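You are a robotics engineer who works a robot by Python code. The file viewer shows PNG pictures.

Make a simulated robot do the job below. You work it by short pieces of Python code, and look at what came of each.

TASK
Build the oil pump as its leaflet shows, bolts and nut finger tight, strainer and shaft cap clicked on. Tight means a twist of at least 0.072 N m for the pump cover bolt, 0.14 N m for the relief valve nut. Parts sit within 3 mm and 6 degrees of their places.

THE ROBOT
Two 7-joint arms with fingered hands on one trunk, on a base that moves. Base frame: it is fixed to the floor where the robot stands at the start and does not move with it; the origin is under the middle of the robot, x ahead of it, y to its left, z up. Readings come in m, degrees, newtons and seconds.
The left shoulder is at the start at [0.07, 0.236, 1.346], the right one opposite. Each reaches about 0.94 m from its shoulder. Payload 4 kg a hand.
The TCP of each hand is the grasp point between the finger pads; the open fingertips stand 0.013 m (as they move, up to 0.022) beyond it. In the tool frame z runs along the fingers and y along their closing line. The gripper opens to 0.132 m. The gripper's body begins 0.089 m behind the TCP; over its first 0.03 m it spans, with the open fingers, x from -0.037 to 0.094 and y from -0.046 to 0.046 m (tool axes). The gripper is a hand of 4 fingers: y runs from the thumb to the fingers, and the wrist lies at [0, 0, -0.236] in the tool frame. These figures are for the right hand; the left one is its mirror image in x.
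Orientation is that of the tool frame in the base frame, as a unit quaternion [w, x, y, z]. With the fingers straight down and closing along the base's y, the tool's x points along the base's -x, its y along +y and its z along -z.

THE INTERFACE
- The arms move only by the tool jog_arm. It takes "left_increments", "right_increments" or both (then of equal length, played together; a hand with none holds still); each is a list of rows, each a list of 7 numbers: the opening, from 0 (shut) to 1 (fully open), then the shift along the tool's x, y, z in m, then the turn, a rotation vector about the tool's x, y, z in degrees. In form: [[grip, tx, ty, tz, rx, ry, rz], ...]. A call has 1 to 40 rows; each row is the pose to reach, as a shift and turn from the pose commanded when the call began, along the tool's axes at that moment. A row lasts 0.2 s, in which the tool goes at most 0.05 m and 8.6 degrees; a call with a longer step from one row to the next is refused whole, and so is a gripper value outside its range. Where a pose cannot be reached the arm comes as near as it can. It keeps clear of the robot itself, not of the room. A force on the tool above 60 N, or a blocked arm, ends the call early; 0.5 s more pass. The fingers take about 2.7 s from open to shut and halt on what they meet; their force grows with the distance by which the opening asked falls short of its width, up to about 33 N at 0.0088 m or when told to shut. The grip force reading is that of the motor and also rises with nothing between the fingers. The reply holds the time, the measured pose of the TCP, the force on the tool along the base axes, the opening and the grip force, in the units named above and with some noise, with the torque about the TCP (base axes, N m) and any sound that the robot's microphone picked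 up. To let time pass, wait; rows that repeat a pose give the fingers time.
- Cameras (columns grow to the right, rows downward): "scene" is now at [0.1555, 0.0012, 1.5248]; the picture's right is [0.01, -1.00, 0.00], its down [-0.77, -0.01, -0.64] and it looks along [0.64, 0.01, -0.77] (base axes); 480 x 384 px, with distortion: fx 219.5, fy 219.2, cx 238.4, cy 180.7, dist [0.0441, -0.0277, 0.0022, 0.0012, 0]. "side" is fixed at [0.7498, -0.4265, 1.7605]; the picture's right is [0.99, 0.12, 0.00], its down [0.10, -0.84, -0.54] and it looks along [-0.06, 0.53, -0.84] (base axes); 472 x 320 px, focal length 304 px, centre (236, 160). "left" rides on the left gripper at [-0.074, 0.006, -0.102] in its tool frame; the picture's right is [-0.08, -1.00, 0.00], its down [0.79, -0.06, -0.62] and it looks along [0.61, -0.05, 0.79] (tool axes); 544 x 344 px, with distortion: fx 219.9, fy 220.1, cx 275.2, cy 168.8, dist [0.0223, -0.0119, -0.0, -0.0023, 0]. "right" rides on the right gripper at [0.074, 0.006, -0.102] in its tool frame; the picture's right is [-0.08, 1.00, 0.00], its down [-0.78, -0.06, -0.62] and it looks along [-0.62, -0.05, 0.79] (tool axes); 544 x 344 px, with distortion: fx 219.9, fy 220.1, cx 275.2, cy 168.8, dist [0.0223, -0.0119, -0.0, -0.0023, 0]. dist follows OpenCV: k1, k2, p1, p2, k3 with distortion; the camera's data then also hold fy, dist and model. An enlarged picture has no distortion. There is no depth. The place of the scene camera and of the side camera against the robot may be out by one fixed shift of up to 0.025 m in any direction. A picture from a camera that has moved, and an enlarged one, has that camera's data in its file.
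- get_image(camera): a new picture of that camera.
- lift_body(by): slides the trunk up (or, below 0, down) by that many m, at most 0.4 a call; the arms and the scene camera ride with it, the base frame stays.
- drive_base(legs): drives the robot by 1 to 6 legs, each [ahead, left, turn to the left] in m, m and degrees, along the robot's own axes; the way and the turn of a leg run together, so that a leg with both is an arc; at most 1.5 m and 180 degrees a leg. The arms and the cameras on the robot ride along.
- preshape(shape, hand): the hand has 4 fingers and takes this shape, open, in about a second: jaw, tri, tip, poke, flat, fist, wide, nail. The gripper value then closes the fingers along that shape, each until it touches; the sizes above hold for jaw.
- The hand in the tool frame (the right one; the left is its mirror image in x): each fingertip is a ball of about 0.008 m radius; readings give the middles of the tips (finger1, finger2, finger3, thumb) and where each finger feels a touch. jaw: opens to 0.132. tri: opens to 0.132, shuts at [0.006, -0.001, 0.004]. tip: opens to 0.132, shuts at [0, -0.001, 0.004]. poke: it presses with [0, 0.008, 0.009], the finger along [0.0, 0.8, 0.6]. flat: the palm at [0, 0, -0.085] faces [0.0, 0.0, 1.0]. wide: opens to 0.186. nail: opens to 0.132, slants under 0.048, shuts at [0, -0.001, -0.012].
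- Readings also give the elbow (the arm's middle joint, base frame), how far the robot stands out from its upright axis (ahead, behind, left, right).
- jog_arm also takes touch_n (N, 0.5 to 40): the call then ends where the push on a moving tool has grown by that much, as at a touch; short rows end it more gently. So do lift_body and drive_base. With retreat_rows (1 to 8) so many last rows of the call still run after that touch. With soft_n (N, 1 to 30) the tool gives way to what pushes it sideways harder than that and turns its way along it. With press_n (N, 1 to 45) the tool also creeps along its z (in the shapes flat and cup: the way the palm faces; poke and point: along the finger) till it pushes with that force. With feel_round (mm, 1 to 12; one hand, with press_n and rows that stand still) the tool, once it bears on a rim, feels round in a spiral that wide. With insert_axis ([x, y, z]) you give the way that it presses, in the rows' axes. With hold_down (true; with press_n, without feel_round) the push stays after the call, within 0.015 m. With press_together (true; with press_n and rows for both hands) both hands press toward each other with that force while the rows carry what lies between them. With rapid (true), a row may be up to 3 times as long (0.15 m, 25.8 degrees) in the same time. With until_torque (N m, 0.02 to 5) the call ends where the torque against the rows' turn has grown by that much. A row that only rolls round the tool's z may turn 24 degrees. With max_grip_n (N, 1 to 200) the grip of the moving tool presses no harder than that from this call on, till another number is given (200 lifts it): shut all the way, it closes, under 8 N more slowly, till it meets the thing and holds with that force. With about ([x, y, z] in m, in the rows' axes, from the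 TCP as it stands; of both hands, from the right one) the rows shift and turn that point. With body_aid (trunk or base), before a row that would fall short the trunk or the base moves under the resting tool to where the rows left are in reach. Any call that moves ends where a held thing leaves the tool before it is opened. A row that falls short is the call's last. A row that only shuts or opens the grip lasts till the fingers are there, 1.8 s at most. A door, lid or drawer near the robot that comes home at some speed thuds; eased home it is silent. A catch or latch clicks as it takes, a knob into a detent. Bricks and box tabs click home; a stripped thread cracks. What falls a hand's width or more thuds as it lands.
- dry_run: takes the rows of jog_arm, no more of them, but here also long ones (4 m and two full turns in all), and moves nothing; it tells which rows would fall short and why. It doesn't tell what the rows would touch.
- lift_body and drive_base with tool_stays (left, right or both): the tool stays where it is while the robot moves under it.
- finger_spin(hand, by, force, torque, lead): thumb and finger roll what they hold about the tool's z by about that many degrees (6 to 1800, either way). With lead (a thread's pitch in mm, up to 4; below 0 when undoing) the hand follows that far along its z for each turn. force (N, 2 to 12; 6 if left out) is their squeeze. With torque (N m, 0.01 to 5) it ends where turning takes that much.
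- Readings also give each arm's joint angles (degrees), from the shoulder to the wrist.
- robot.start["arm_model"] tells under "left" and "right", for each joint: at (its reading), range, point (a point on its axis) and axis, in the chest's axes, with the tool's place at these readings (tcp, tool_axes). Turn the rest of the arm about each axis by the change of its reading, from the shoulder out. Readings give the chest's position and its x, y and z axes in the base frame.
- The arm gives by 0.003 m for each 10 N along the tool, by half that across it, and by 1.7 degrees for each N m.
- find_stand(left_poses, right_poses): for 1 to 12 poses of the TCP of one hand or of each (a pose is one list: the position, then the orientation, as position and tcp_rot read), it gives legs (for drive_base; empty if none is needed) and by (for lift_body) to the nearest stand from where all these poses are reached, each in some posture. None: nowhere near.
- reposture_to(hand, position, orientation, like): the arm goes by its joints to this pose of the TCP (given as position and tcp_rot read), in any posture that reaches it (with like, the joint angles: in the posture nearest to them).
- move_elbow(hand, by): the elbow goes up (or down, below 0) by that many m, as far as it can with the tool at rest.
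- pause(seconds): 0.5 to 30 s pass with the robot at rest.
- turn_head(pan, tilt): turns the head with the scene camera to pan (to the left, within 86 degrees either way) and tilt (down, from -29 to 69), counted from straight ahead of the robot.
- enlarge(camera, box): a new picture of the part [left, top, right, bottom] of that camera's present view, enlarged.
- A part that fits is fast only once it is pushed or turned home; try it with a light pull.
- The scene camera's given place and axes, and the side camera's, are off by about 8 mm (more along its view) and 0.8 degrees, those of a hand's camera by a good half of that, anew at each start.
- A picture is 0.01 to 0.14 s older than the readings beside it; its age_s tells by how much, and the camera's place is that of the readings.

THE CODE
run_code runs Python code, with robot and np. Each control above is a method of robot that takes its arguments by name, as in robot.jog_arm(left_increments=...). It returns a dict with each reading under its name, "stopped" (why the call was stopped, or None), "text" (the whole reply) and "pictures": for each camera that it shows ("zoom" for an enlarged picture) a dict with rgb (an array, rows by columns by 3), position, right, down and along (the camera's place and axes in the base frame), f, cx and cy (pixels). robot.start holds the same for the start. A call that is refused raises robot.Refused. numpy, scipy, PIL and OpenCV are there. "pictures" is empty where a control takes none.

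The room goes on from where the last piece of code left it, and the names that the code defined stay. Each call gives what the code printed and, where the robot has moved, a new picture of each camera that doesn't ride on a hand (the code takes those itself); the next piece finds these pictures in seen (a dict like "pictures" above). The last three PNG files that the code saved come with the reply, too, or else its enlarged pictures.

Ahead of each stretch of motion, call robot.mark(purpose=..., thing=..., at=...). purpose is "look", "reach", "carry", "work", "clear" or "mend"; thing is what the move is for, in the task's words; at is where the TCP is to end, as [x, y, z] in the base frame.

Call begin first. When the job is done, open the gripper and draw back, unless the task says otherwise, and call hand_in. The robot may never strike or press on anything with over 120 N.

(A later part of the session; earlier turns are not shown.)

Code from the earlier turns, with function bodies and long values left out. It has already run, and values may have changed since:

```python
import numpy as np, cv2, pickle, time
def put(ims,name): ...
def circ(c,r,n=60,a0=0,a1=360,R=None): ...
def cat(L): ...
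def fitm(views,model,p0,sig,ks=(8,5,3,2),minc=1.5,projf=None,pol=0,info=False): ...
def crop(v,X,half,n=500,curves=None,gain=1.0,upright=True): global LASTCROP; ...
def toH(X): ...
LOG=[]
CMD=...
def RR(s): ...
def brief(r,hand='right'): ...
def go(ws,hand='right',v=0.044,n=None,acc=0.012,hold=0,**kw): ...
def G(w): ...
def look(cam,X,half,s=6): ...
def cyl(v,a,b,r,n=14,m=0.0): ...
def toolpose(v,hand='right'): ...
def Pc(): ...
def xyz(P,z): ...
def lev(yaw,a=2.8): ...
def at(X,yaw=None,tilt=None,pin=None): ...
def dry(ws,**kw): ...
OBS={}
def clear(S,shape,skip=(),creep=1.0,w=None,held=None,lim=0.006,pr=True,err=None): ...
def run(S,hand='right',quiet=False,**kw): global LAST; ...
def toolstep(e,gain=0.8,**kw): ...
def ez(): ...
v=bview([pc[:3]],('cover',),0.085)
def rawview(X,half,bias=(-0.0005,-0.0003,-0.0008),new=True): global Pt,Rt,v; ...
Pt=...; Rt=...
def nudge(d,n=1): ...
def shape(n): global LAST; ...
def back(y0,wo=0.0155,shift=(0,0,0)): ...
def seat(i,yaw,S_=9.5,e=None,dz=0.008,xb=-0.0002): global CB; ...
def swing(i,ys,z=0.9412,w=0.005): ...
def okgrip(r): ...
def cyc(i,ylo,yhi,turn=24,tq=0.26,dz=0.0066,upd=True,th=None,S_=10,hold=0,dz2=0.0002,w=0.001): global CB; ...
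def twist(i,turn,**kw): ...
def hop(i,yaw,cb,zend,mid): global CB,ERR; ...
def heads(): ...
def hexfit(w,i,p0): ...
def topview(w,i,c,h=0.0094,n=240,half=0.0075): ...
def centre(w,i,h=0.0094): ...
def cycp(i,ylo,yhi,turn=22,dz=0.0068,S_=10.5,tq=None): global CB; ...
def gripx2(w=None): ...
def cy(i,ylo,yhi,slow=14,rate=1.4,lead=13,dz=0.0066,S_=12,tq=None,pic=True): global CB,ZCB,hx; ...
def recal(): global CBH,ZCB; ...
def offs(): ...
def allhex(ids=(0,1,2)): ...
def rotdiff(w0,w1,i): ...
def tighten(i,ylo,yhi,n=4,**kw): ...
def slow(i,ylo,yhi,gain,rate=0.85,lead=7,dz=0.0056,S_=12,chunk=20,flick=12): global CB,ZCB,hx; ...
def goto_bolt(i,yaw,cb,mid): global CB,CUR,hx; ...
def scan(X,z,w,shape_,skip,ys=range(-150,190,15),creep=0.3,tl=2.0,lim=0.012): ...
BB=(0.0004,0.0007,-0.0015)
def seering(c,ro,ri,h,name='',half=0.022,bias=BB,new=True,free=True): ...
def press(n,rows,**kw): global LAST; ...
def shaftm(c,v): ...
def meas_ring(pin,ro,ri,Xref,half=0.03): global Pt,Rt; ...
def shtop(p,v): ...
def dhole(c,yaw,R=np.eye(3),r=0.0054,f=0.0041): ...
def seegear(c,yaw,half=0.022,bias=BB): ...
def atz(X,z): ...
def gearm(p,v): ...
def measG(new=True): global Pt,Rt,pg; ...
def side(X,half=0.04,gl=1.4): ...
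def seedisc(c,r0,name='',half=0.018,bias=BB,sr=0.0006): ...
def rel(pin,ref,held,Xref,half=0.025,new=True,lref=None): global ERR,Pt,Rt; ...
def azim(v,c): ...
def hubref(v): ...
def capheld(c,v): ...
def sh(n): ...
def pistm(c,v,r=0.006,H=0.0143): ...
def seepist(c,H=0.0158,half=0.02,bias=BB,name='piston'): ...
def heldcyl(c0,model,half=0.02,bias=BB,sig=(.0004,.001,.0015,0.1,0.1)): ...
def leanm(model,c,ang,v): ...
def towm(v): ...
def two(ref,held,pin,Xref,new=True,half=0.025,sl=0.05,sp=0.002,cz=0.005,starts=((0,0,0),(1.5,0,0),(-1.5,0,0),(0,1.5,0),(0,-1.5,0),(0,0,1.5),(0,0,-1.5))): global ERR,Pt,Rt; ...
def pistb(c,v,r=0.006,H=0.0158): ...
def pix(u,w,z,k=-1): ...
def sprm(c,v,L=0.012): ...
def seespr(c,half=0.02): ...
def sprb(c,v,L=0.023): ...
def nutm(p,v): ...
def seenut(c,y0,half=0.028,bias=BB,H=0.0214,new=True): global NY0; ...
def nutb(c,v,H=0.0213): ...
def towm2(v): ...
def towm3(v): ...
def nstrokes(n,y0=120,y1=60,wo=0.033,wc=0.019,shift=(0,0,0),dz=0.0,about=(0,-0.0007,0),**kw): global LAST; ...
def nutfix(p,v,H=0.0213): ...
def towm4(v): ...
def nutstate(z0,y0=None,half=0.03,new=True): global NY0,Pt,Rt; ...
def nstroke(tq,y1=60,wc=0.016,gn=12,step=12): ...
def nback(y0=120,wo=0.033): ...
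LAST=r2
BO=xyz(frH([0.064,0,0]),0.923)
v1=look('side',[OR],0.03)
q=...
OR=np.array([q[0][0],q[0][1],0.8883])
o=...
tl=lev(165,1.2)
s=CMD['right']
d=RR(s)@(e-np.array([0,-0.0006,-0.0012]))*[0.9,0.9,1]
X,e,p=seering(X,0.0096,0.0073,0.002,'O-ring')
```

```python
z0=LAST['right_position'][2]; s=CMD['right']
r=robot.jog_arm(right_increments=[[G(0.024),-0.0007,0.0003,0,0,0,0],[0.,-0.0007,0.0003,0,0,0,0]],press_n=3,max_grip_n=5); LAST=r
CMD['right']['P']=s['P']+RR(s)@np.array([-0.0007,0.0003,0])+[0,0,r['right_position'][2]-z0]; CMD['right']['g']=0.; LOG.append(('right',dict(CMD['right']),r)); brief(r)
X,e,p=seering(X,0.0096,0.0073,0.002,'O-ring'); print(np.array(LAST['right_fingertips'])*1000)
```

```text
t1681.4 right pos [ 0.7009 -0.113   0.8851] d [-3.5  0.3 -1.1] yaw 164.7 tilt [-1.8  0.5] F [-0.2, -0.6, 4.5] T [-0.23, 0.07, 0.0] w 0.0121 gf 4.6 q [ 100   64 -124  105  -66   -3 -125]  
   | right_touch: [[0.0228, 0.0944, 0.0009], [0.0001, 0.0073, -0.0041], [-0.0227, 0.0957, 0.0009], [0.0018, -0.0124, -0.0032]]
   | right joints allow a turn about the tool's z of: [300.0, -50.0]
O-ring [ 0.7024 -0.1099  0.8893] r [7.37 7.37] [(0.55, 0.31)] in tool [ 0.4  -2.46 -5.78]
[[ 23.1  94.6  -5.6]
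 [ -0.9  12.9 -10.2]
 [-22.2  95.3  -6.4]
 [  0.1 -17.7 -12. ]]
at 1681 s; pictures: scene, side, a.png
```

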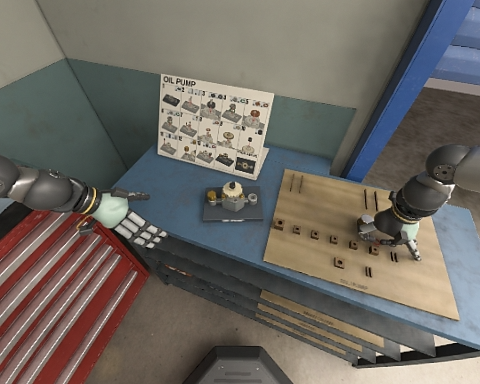

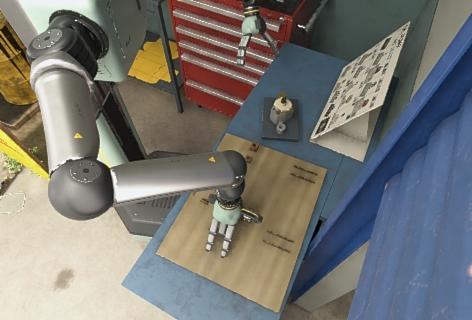

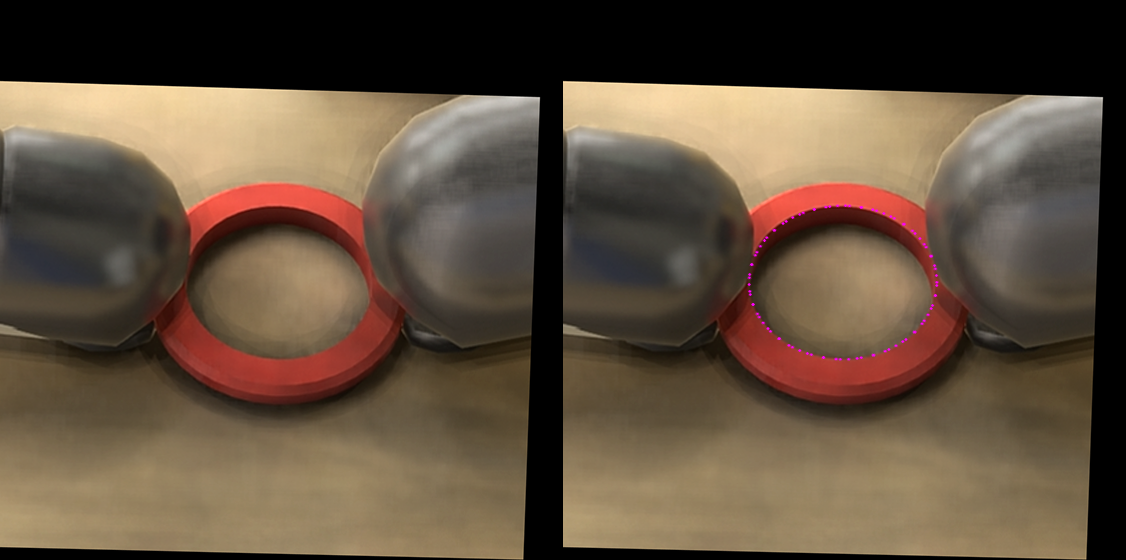

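```python
robot.mark(purpose='carry',thing='O-ring',at=[0.835,0.243,0.921])
s=CMD['right']; r=run([dict(s,P=s['P']+[0,0,d]) for d in (0.002,0.007,0.014,0.019,0.021)])
def orm(c,v):
    a=azim(v,c); return cat([circ(c,0.0073,36),circ(c,0.0096,12,a-35,a+35),circ(c-[0,0,0.0005],0.0101,12,a+145,a+215),circ(c-[0,0,0.0016],0.0101,12,a-40,a+40)])
def heldring(pin,half=0.022):
    rawview([np.array(LAST['right_position'])],0.028,bias=BB); c0=Pt+Rt@pin
    m=lambda p,v:leanm(orm,np.array(p[:3]),p[3:5],v)
    q=max((fitm([v],m,[*(c0+Rt@np.array(d)*0.001),0,0],(.001,.001,.0007,0.08,0.08),(20,12,8,5,3,2)) for d in ((0,0,0),(1,0,0),(-1,0,0),(0,1,0),(0,-1,0))),key=lambda x:x[1][0][0]); p=q[0]; e=(p[:3]-Pt)@Rt
    print(q[1],'lean',np.round(np.degrees(p[3:5]),1),'in tool',np.round(e*1000,2))
    put([crop(v,c0,half,560,gain=1.1),crop(v,c0,half,560,[m(p,v)],gain=1.1)],'a.png'); return e,p
e,p=heldring(np.array([0,-0.0022,-0.005]))
```

```text
t1682.8 right pos [ 0.7014 -0.1133  0.9065] d [-3.   0.  -0.7] yaw 164.8 tilt [-1.3  0.4] F [0.1, -0.2, -0.4] T [-0.02, 0.03, 0.02] w 0.0116 gf 5.3 q [ 102   65 -123  107  -69   -2 -125]  
   | right_touch: [-, [-0.0004, 0.0066, -0.0039], -, [0.0006, -0.0123, -0.0032]]
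   | right joints allow a turn about the tool's z of: [300.0, -50.0]
[(0.62, 0.24)] lean [-2.2  1.5] in tool [ 0.22 -2.55 -5.2 ]
at 1683 s; pictures: scene, side, a.png
```

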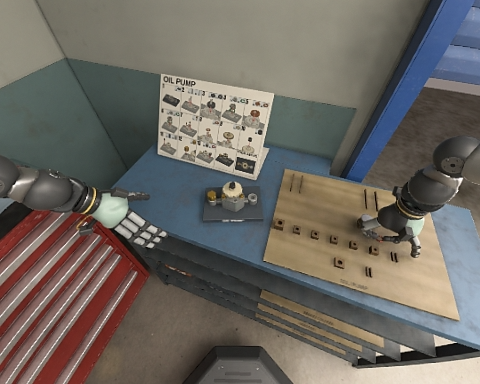

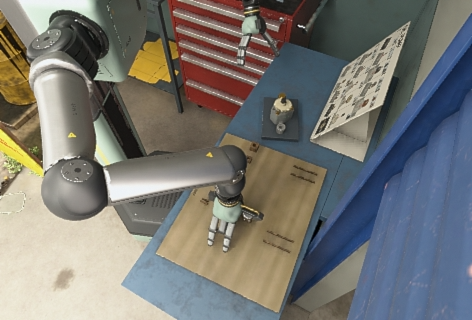

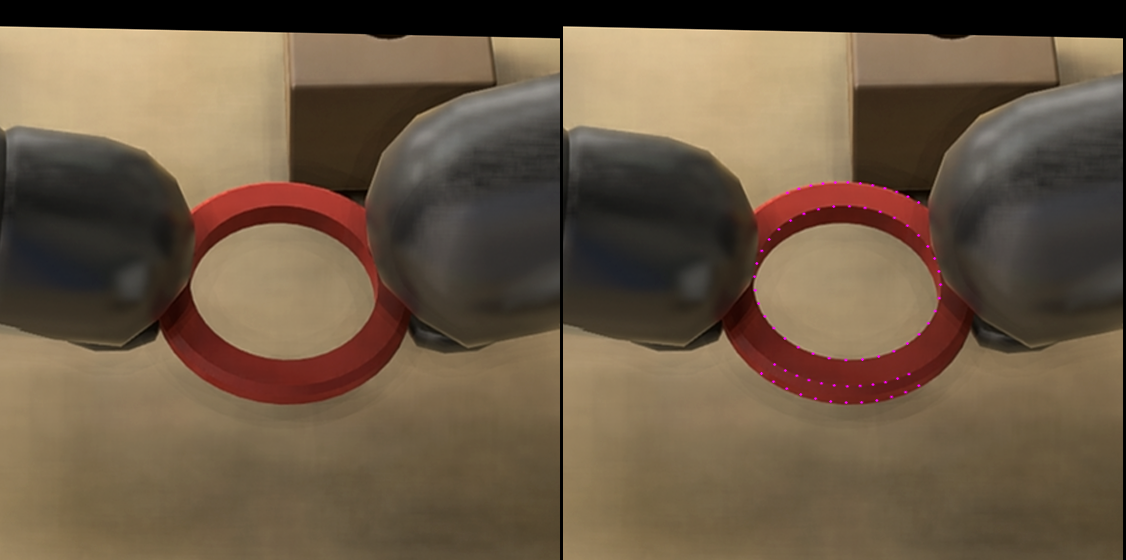

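```python
OBS.pop('oring'); OPIN=np.array([0.0002,-0.0025,-0.0050]); ERR=np.array([0.001,0.0005,-0.0015]); tl=np.zeros(3)
Pe=at(BO+[0,0,0.008],97,tl,OPIN)
ws=[dict(P=[0.71,-0.08,0.965],yaw=155,b=0.05),dict(P=[0.815,0.16,0.975],yaw=102,tilt=tl,b=0.05),dict(P=xyz(Pe,0.955)+[0,-0.003,0],yaw=97,b=0.02),dict(P=Pe)]
S=dry(ws,v=0.04,acc=0.008); o=clear(S,'nail',skip=('gask2','midplate'),creep=1.0,lim=0.015,w=0.012)
if min([d for (k,n),(d,i) in o.items() if k not in('boss',)]+[1])>0.006:
    r=run(S); rawview([BO],0.03,bias=(0.0006,0.0008,-0.0016)); v1=look('side',[BO],0.04)
    put([crop(v,BO,0.025,650,[circ(BO,0.015),circ(BO,0.0107)],gain=1.1),crop(v1,BO,0.03,600,[circ(BO,0.015)],gain=1.2)],'a.png')
```

```text
16 every row is in reach
clearance: boss/finger 5.3 @16.0, boss/thumb 5.3 @16.0, str/thumb 13.5 @0.2 | rows 16
t1687.1 right pos [0.831  0.2429 0.9242] d [-0.5  0.2 -3.3] yaw 96.8 tilt [-0.   0.3] F [0.1, 0.6, 0.1] T [-0.01, 0.04, -0.01] w 0.0105 gf 4.6 q [  98    9 -116   75  -67   14  -29]  
   | right_touch: [-, [0.0, 0.0075, -0.0035], -, [0.0011, -0.0119, -0.0028]]
   | right joints allow a turn about the tool's z of: [210.0, -160.0]
at 1687 s; pictures: scene, side, a.png
```

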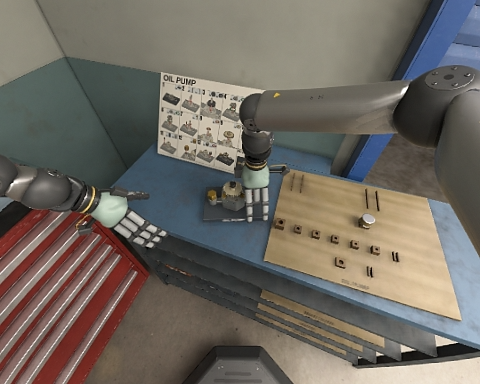

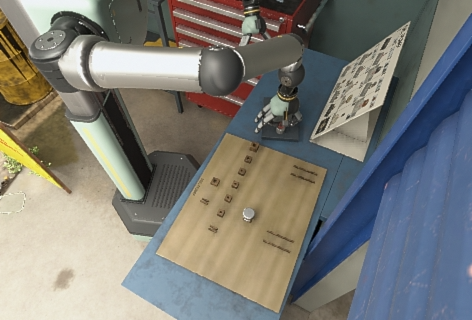

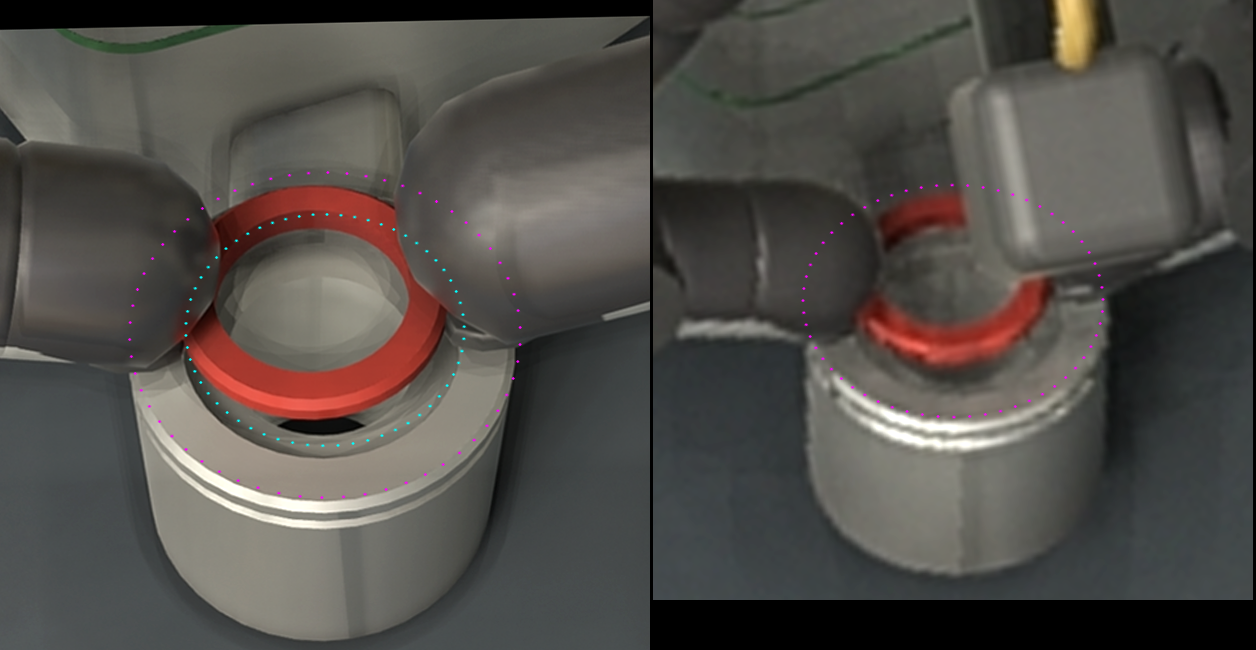

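```python
s=CMD['right']; S=[dict(s,P=s['P']+np.array([0.0004,0,-d])) for d in np.arange(1,9)*0.0007]
r=run(S,touch_n=1.8)
rawview([BO],0.03,bias=(0.0006,0.0008,-0.0016))
put([crop(v,BO,0.022,800,gain=1.1)],'a.png')
```

```text
t1689.1 right pos [0.8328 0.2427 0.9214] d [ 0.9 -0.  -0.5] yaw 96.9 tilt [0.1 0.4] F [0.9, -0.8, 0.8] T [0.02, 0.0, 0.01] w 0.0098 gf 4.7 q [  97    9 -116   75  -67   14  -30] STOP: stopped in row 8 (right hand): the force on the tool changed by as much as was asked; the commanded pose now lies on the row's line, as far along as the tool got
   | right_touch: [-, [0.002, 0.006, -0.004], -, [-0.0004, -0.0137, -0.0036]]
   | right joints allow a turn about the tool's z of: [210.0, -160.0]
   | stopped in row 8 (right hand): the force on the tool changed by as much as was asked; the commanded pose now lies on the row's line, as far along as the tool got
at 1689 s; pictures: scene, side, a.png
```

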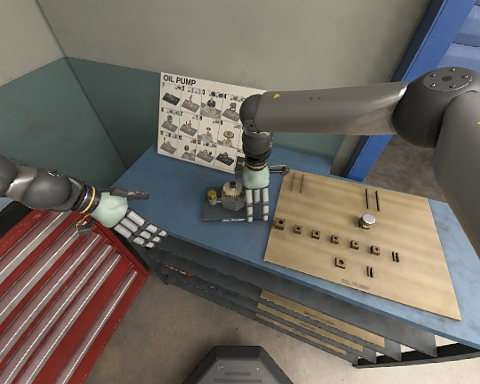

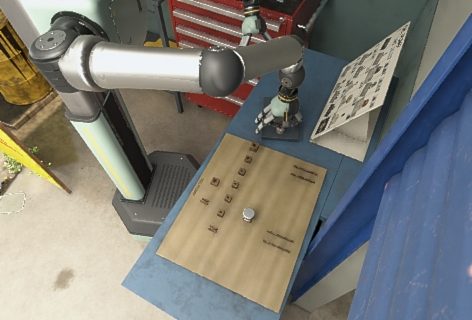

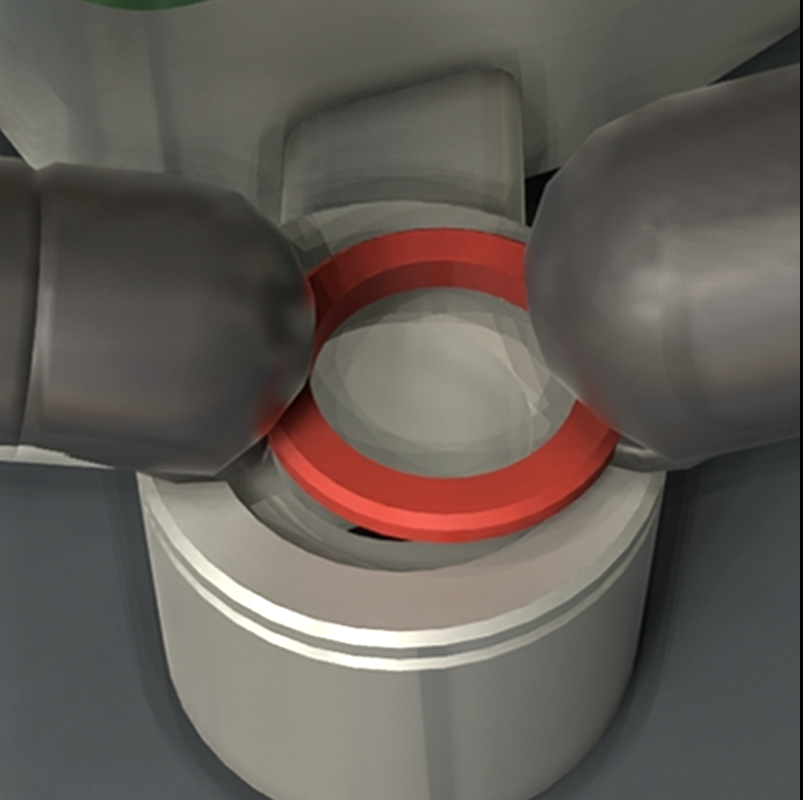

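```python
def bossm(v,rr=0.0106,full=False):
    a=azim(v,BO); Z=lambda z:xyz(BO,z)
    return cat([circ(BO,rr,20,a-60,a+40),circ(BO,0.0143,24,a-75,a+75),circ(Z(0.9222),0.015,24,a-70,a+70),cyl(v,Z(0.901),Z(0.917),0.015,10),circ(Z(0.8984),0.015,20,a-60,a+60)])
def ringboss(new=True,pin=None):
    global Pt,Rt
    pin=OPIN if pin is None else pin
    rawview([BO,xyz(BO,0.905)],0.03,bias=(0.0006,0.0008,-0.0016),new=new)
    q=max((fitm([v],lambda p,v:(lambda M:(M[0]+p[:3],M[1]))(bossm(v,p[3])),[*np.array(d)*0.001,0.0106],(.0015,.0015,.0015,.0004),ks=(20,12,6,4,3,2)) for d in ((0,0,0),(1,0,0),(-1,0,0),(0,1,0),(0,-1,0))),key=lambda x:x[1][0][0]); v['adj'][:3]-=q[0][:3]; Pt,Rt=toolpose(v)
    m=lambda p,v:leanm(orm,np.array(p[:3]),p[3:5],v); c0=Pt+Rt@pin
    b=max((fitm([v],m,[*(c0+Rt@np.array(d)*0.001),0,0],(.001,.001,.0005,0.05,0.05),(20,12,8,5,3,2)) for d in ((0,0,0),(1,0,0),(-1,0,0),(0,1,0),(0,-1,0))),key=lambda x:x[1][0][0]); p=b[0]
    print('boss',np.round(q[0]*1000,2),q[1],'ring',b[1],'ring-boss',np.round((p[:3]-BO)*1000,2),'lean',np.round(np.degrees(p[3:]),1),'in tool',np.round((p[:3]-Pt)@Rt*1000,2),'at 2.6:',np.round((atz(p[:3],0.9256)-BO)*1000,2))
    put([crop(v,BO,0.024,620,gain=1.1),crop(v,BO,0.024,620,[m(p,v),bossm(v,q[0][3])],gain=1.1)],'a.png'); return p
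p=ringboss(new=False)
```

```text
boss [ 0.06  0.28 -0.56 10.88] [(0.57, 0.18)] ring [(0.56, 0.17)] ring-boss [2.28 0.75 2.47] lean [-0.5  0.6] in tool [-0.4  -3.97 -5.13] at 2.6: [2.28 0.66 2.6 ]
at 1689 s; pictures: a.png
```

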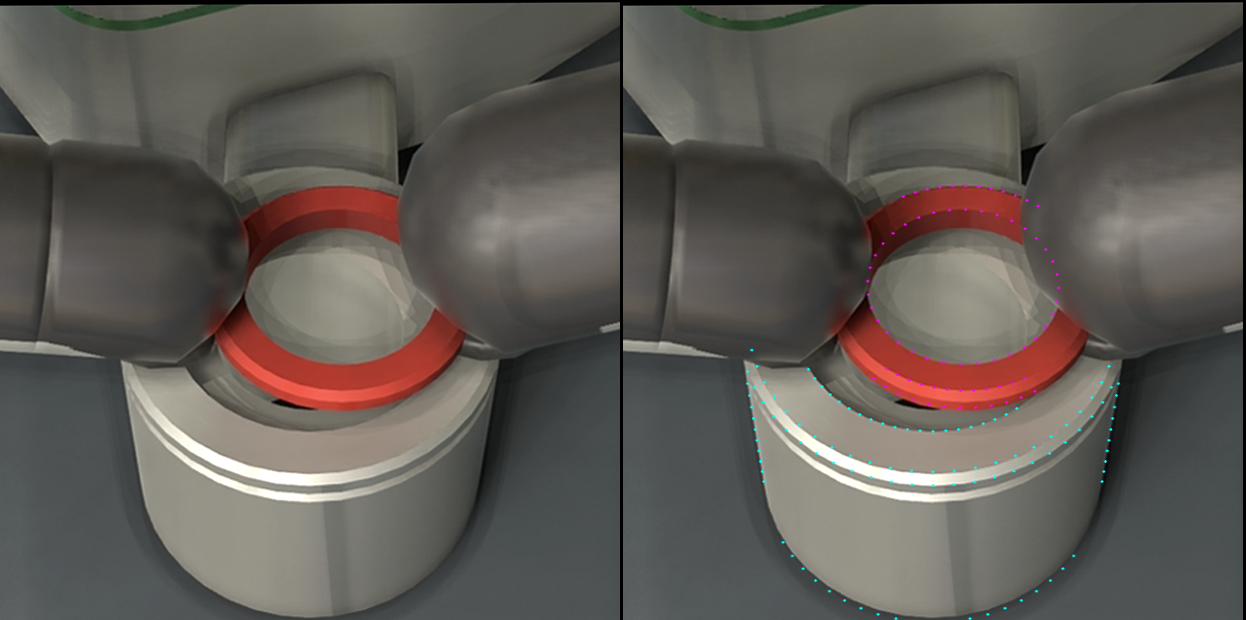

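```python
OPIN=np.array([-0.0003,-0.0038,-0.0051])
r=nudge((-0.0019,-0.0005,0),2); brief(r)
p=ringboss()
```

```text
t1690.0 right pos [0.8298 0.2439 0.9204] d [-0.2  1.7 -1.5] yaw 96.9 tilt [0.1 0.4] F [-0.1, 0.8, 0.2] T [0.01, 0.0, -0.02] w 0.0066 gf 5.0 q [  97    9 -116   76  -67   13  -29]  
   | right_touch: [-, [0.0013, 0.0019, -0.0049], -, [-0.0002, -0.0166, -0.0049]]
   | right joints allow a turn about the tool's z of: [210.0, -160.0]
boss [-0.05  1.17 -1.4  10.86] [(0.59, 0.36)] ring [(0.22, 0.37)] ring-boss [ 0.86 -0.63  2.26] lean [2.8 0.7] in tool [ 1.46 -5.23 -5.09] at 2.6: [ 0.86 -0.86  2.6 ]
at 1690 s; pictures: scene, side, a.png
```

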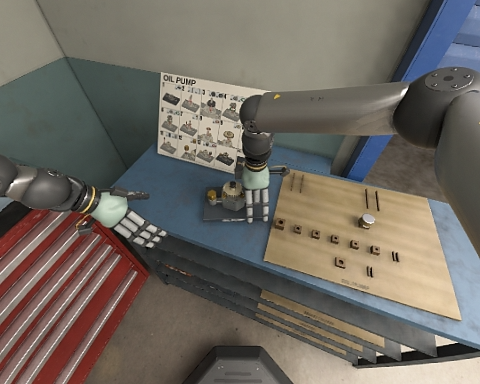

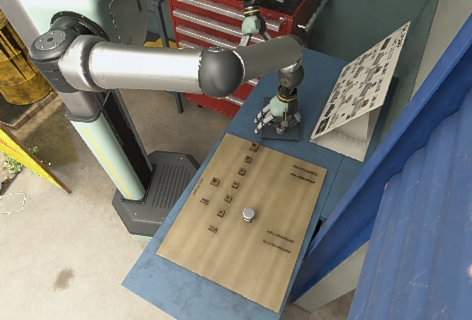

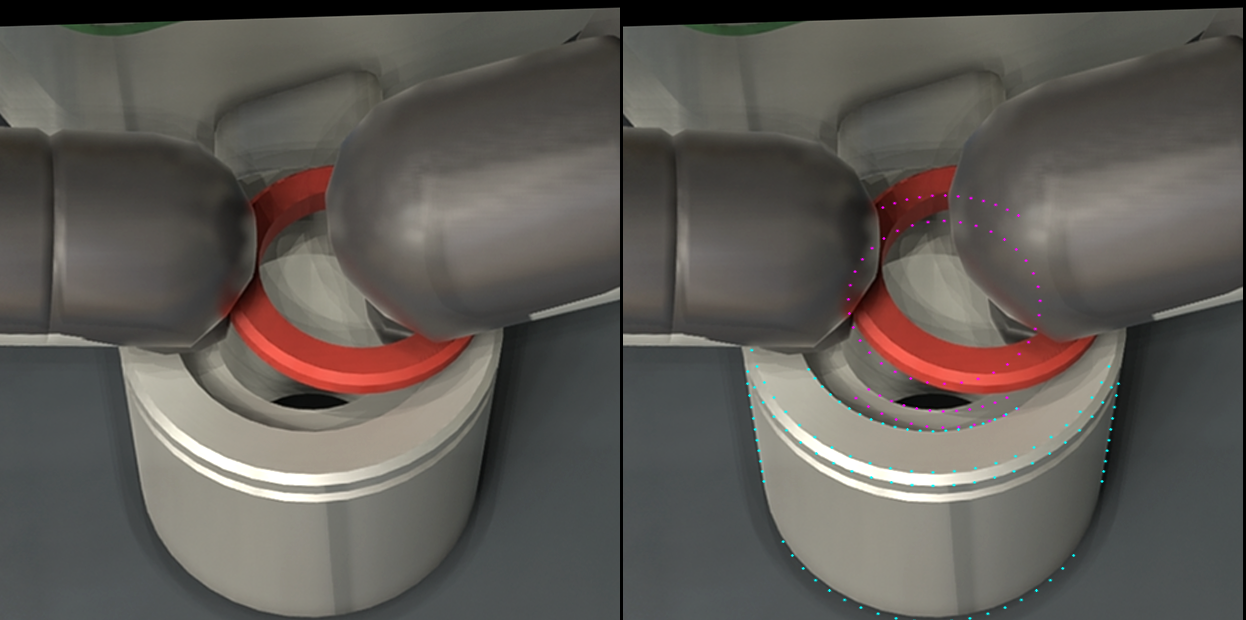

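```python
rawview([BO],0.03,bias=(0.0006,0.0008,-0.0016))
r=robot.get_image(camera='right'); print(r['text'][:200]); 
put([crop(v,BO,0.022,800,gain=1.3)],'b.png')
p=ringboss(new=False,pin=np.array([0,-0.0075,-0.0055]))
```

```text
taken
boss [-0.04  1.15 -1.36 10.87] [(0.55, 0.38)] ring [(0.46, 0.28)] ring-boss [3.38 2.22 2.74] lean [1.9 3.8] in tool [-1.04 -8.07 -5.63] at 2.6: [3.39 2.32 2.6 ]
at 1690 s; pictures: b.png, a.png
```

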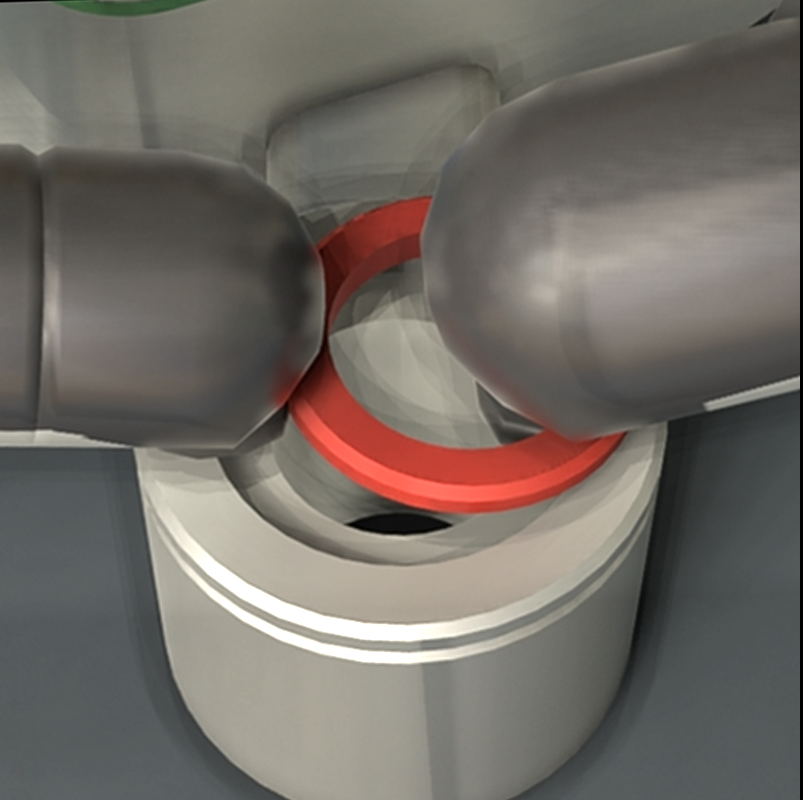

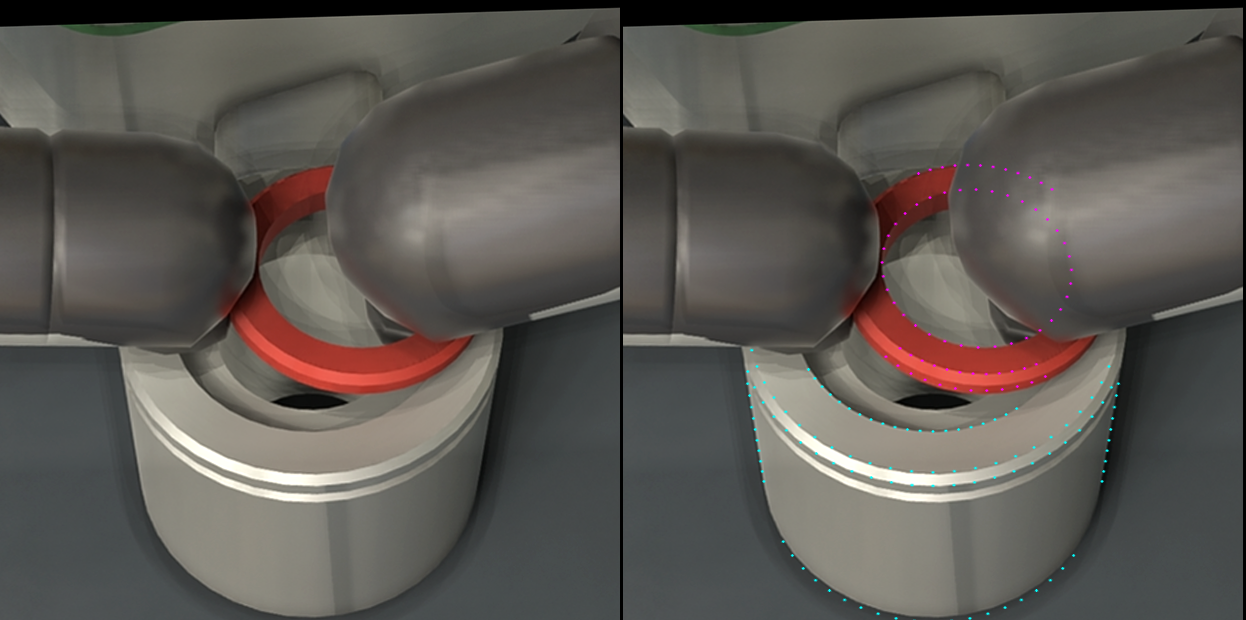

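```python
s=CMD['right']; d=np.array([-0.0024,-0.0017,0.0])
r=run([dict(s,P=s['P']+d*f) for f in (0.5,1)],max_grip_n=2.5)
p=ringboss(pin=np.array([-0.001,-0.007,-0.0055]))
```

```text
t1690.9 right pos [0.8291 0.2426 0.9229] d [0. 0. 0.] yaw 96.9 tilt [0.1 0.4] F [-1.4, -0.3, 1.9] T [0.04, -0.03, -0.02] w 0.0001 gf 1.4 q [  97    9 -116   76  -67   13  -29] STOP: stopped in row 2 (right hand): the held thing left the tool; the commanded pose is now the measured one
   | right joints allow a turn about the tool's z of: [210.0, -160.0]
   | stopped in row 2 (right hand): the held thing left the tool; the commanded pose is now the measured one
boss [ 0.1   1.22  1.05 10.75] [(0.47, 0.38)] ring [(0.25, 0.28)] ring-boss [ 0.96 -0.93  2.61] lean [ 0.3 -0.2] in tool [ 0.52 -6.29 -5.4 ] at 2.6: [ 0.96 -0.93  2.6 ]
at 1693 s; pictures: scene, side, a.png
```

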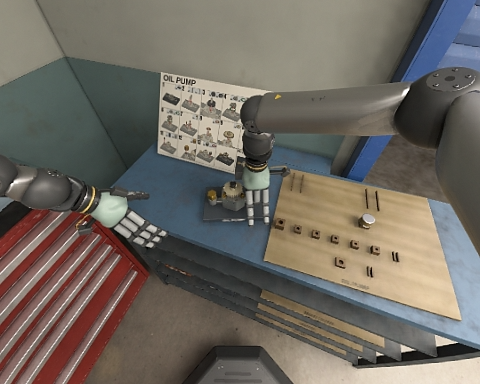

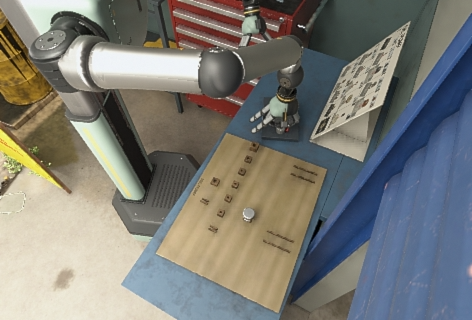

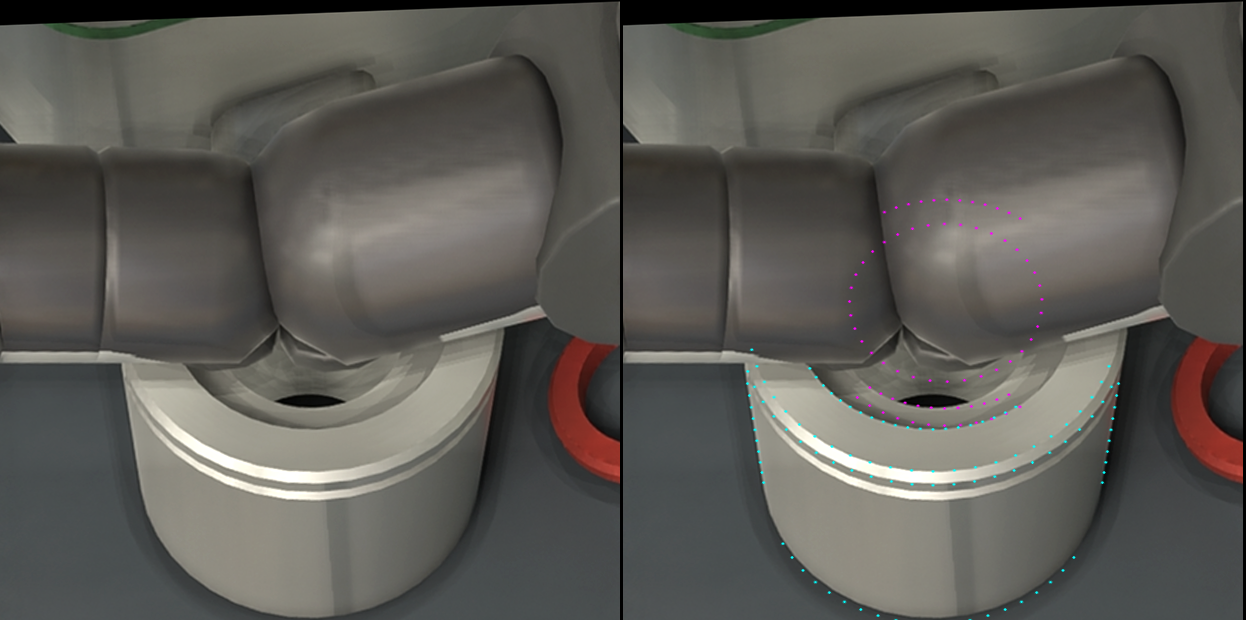

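```python
adj=v['adj'].copy(); Xg=np.array([BO[0]+0.033,BO[1]+0.012,0.9004])
v=look('right',[Xg,BO],0.04); v['adj']=adj
put([crop(v,Xg,0.04,700,[circ(Xg,0.01)],gain=1.4),crop(look('side',[Xg],0.07),Xg,0.07,600,gain=1.3)],'a.png')
D=OBS['fixture'].data; print(D.min(0),D.max(0)); print([np.round(toH(x),4) for x in (D[D[:,0].argmin()],D[D[:,0].argmax()],D[D[:,1].argmin()],D[D[:,1].argmax()])])
```

```text
[0.7649 0.2099 0.88  ] [0.9001 0.4047 0.8985]
[array([-0.095, -0.064, -0.045]), array([ 0.095,  0.064, -0.045]), array([ 0.095, -0.064, -0.045]), array([-0.095,  0.064, -0.045])]
at 1693 s; pictures: a.png
```

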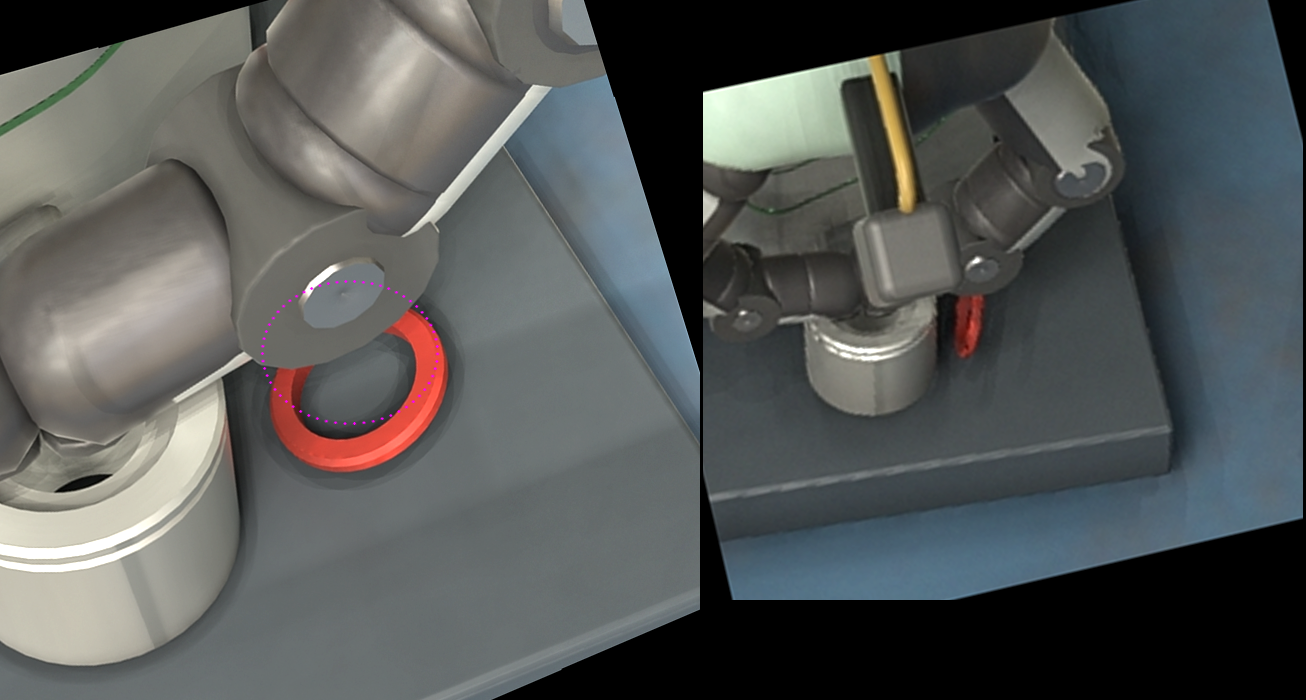

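```python
robot.mark(purpose='mend',thing='O-ring',at=[float(x) for x in LAST['right_position']])
r=robot.pause(seconds=1.5); LAST=r; brief(r)
v=look('right',[Xg,BO],0.04); v['adj']=adj
put([crop(v,Xg,0.04,700,gain=1.4),crop(look('side',[Xg],0.07),Xg,0.07,600,gain=1.3)],'a.png')
```

```text
t1694.2 right pos [0.8287 0.2412 0.9217] d [-0.4 -1.4 -1.2] yaw 96.9 tilt [0.1 0.4] F [0.8, 0.8, 0.0] T [0.01, -0.03, -0.02] w 0.0001 gf 2.6 q [  97    9 -116   76  -67   13  -29]  
   | left_mean force: [-0.08, -0.06, -0.1]
   | right_mean force: [0.06, 0.12, -0.36]
at 1694 s; pictures: scene, side, a.png
```

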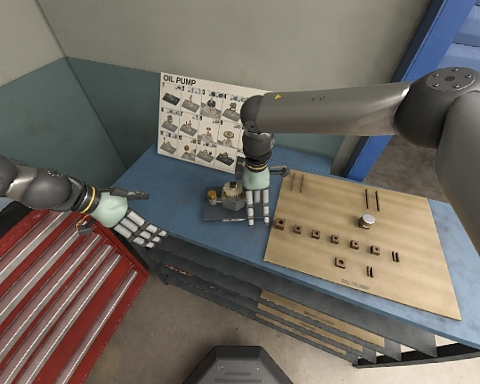

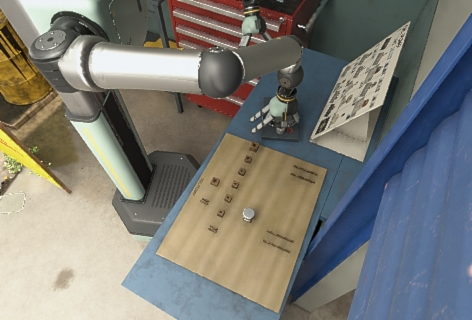

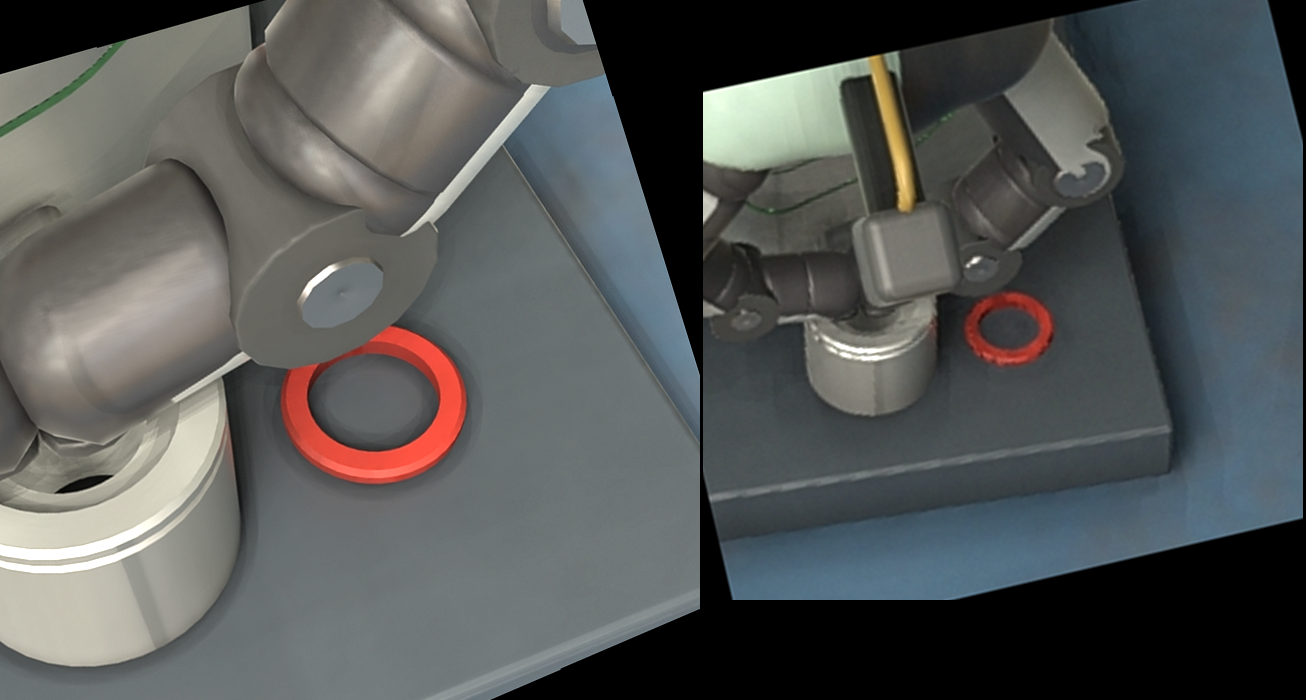

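```python
Pt,Rt=toolpose(v); Xg2=pix(374,402,0.9004,k=-2); print(Xg2)
q=fitm([v],lambda p,v:orm(np.array(p),v),Xg2,(.002,.002,0),(14,8,5,3,2)); print(q); OR2=q[0]
for w in (0.024,0.012):
    scan(OR2,0.896,w,'nail',('fixture','gask2','midplate'),creep=0.4,tl=1.5,ys=range(-120,240,10),lim=0.015)
```

```text
[0.868  0.2476 0.9004]
(array([0.8683, 0.2485, 0.9004]), [(0.42, 0.33)])
-120:house/thumb -12 | -110:house/thumb -11 | -100:house/thumb -11 | -90:boss/thumb -11 | -80:boss/thumb -11 | -70:boss/thumb -12 | -60:boss/thumb -11 | -50:boss/thumb -8 | -40:capP/palm -4 | -30:bA/idle -3 | -20:bA/idle -12 | -10:covr/idle -11 | 0:covr/idle -11 | 10:covr/idle -11 | 20:covr/idle -11 | 30:covr/idle -11 | 40:covr/idle -11 | 50:shaft/idle -11 | 60:covr/idle -11 | 70:covr/idle -11 | 80:covr/idle -12 | 90:boss/finger -11 | 100:boss/finger -11 | 110:boss/finger -11 | 120:boss/finger -10 | 130:boss/finger -7 | 140:boss/finger -2 | 150:boss/finger 2 | 160:covr/thumb 4 | 170:covr/thumb -7 | 180:bA/thumb -11 | 190:house/thumb -12 | 200:gearP/thumb -12 | 210:gearP/thumb -12 | 220:gearP/thumb -12 | 230:gearP/thumb -12
-120:covr/thumb -11 | -110:house/thumb -11 | -100:boss/thumb -11 | -90:boss/thumb -12 | -80:boss/thumb -11 | -70:boss/thumb -11 | -60:boss/thumb -12 | -50:boss/thumb -9 | -40:boss/thumb -4 | -30:bA/idle -3 | -20:bA/idle -12 | -10:covr/idle -11 | 0:covr/idle -11 | 10:covr/idle -11 | 20:covr/idle -11 | 30:covr/idle -11 | 40:covr/idle -11 | 50:shaft/idle -11 | 60:covr/idle -11 | 70:covr/idle -11 | 80:covr/idle -12 | 90:boss/finger -11 | 100:boss/finger -11 | 110:boss/finger -11 | 120:boss/finger -11 | 130:boss/finger -8 | 140:boss/finger -3 | 150:boss/finger 2 | 160:covr/thumb 3 | 170:covr/thumb -6 | 180:bA/thumb -12 | 190:covr/thumb -11 | 200:gearP/thumb -11 | 210:house/thumb -12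 | 220:gearP/thumb -12 | 230:house/thumb -12
at 1694 s; pictures: none, as the robot has not moved
```

```python
def tilt2(y,a,b): return lev(y,a)+lev(y-90,b)   # b>0: top of the hand leans toward direction y-180 (camera side)
for b in (0,4):
  for y in (150,153,156,159,162):
    o=clear([dict(P=xyz(OR2,0.8958),yaw=y,tilt=tilt2(y,1.2,b),g=G(0.021))],'nail',creep=0.4,lim=0.03,pr=False,err=np.zeros(3),skip=('fixture','gask2','midplate'))
    print(b,y,np.round(RR(dict(yaw=y,tilt=tilt2(y,1.2,b)))[:,2],3),', '.join('%s/%s %.1f'%(*k,d*1000) for k,(d,i) in sorted(o.items(),key=lambda x:x[1][0])[:7]))
D=OBS['leaflet'].data; print(D.min(0),D.max(0)); m=D[:,1]<0.30; print(D[m][::max(1,m.sum()//25)])
```

```text
0 150 [-0.01  -0.018 -1.   ] boss/finger 2.1, house/thumb 12.3, gask1/thumb 12.4, covr/thumb 12.9, house/finger 13.4, capP/palm 13.4, bA/thumb 13.9
0 153 [-0.01  -0.019 -1.   ] boss/finger 3.3, house/thumb 9.8, gask1/thumb 9.9, covr/thumb 10.1, bA/thumb 11.1, capP/palm 12.2, gearP/palm 13.9
0 156 [-0.009 -0.019 -1.   ] boss/finger 4.5, covr/thumb 7.2, house/thumb 7.4, gask1/thumb 7.4, bA/thumb 8.4, capP/palm 11.1, gearP/palm 13.6
0 159 [-0.008 -0.02  -1.   ] covr/thumb 4.3, gask1/thumb 4.8, house/thumb 4.9, bA/thumb 5.7, boss/finger 5.7, capP/palm 10.1, gearP/thumb 12.7
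0 162 [-0.006 -0.02  -1.   ] covr/thumb 1.4, gask1/thumb 2.2, house/thumb 2.5, bA/thumb 2.8, boss/finger 6.6, capP/palm 9.2, gearP/thumb 10.3
4 150 [-0.071  0.017 -0.997] boss/finger 3.0, house/finger 14.2, house/thumb 14.3, gask1/thumb 14.4, covr/thumb 15.9, bA/thumb 18.2, gearP/palm 18.5
4 153 [-0.072  0.013 -0.997] boss/finger 4.2, house/thumb 11.8, gask1/thumb 11.8, covr/thumb 13.0, house/finger 15.1, bA/thumb 15.3, gearP/palm 17.8
4 156 [-0.072  0.009 -0.997] boss/finger 5.4, house/thumb 9.3, gask1/thumb 9.3, covr/thumb 10.2, bA/thumb 12.3, house/finger 16.0, gearP/palm 17.2
4 159 [-0.073  0.005 -0.997] boss/finger 6.5, house/thumb 6.8, gask1/thumb 6.9, covr/thumb 7.3, bA/thumb 9.3, gearP/palm 16.7, house/finger 16.9
4 162 [-0.073  0.002 -0.997] house/thumb 4.4, covr/thumb 4.4, gask1/thumb 4.4, bA/thumb 6.3, boss/finger 7.4, gearP/thumb 15.3, capP/palm 16.0
[0.9392 0.1554 0.8848] [1.2476 0.5978 1.1574]
[[0.9392 0.2243 0.8848]
 [0.9717 0.2678 0.9124]
 [0.9896 0.2699 0.94  ]
 [0.9915 0.2267 0.9676]
 [1.0115 0.2407 0.9918]
 [1.0195 0.2208 1.0159]
 [1.0522 0.277  1.0366]
 [1.0362 0.1892 1.0608]
 [1.049  0.1889 1.0815]
 [1.0931 0.2835 1.0987]
 [1.0899 0.2379 1.1194]
 [1.1207 0.2948 1.1367]
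 [1.1015 0.2039 1.1574]
 [0.9655 0.2484 0.8858]
 [0.9821 0.2376 0.8858]
 [1.0124 0.273  0.8858]
 [1.0254 0.2594 0.8858]
 [1.0251 0.208  0.8858]
 [1.0465 0.2254 0.8858]
 [1.0572 0.2126 0.8858]
 [1.0977 0.2913 0.8858]
 [1.0871 0.2181 0.8858]
 [1.1116 0.2515 0.8858]
 [1.1281 0.2622 0.8858]
 [1.1366 0.2503 0.8858]
 [1.1372 0.2158 0.8858]]
at 1694 s; pictures: none, as the robot has not moved
```

```python
robot.mark(purpose='mend',thing='O-ring',at=[0.868,0.2485,0.896])
CMD['right']['P']=np.array([0.8287,0.2418,0.9222]); ERR=np.array([0.0003,0.0005,-0.0015]); tl=tilt2(157,1.2,1.2); OP0=np.array([0,-0.0006,-0.0046])
Pe=at(OR2+[0,0,0.013],157,tl,OP0)
ws=[dict(P=Pc()+[0.004,0,0.016],b=0.012,g=G(0.006)),dict(P=[0.862,0.246,0.94],yaw=135,b=0.015,g=G(0.02)),dict(P=xyz(Pe,0.932),yaw=157,tilt=tl,b=0.01,g=G(0.022)),dict(P=Pe)]
S=dry(ws,v=0.03,acc=0.008); o=clear(S[1:],'nail',skip=('gask2','midplate'),creep=0.4,lim=0.012)
if min([d for (k,n),(d,i) in o.items() if i>1.1]+[1])>0.004:
    r=run(S); X,e,p=seering(OR2,0.0096,0.0073,0.002,'O-ring',bias=(0.0006,0.0008,-0.0016))
```

```text
13 every row is in reach
clearance: boss/thumb 3.4 @0.2, boss/finger 3.5 @0.2, covr/thumb 6.9 @11.2, bA/thumb 8.4 @11.0, gask1/thumb 8.5 @12.0, house/thumb 8.7 @12.0 | rows 12
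t1697.2 right pos [0.8687 0.2476 0.9095] d [ 1.   0.3 -0.8] yaw 157.0 tilt [-0.8  1.3] F [0.2, 0.2, 0.1] T [0.01, 0.03, 0.01] w 0.021 gf 0.0 q [ 100    0 -129   63  -59   26  -91]  
   | right joints allow a turn about the tool's z of: [280.0, -90.0]
O-ring [0.8676 0.2491 0.9004] r [7.4 7.4] [(0.92, 0.05)] in tool [-1.69 -0.16  7.53]
at 1697 s; pictures: scene, side, a.png
```

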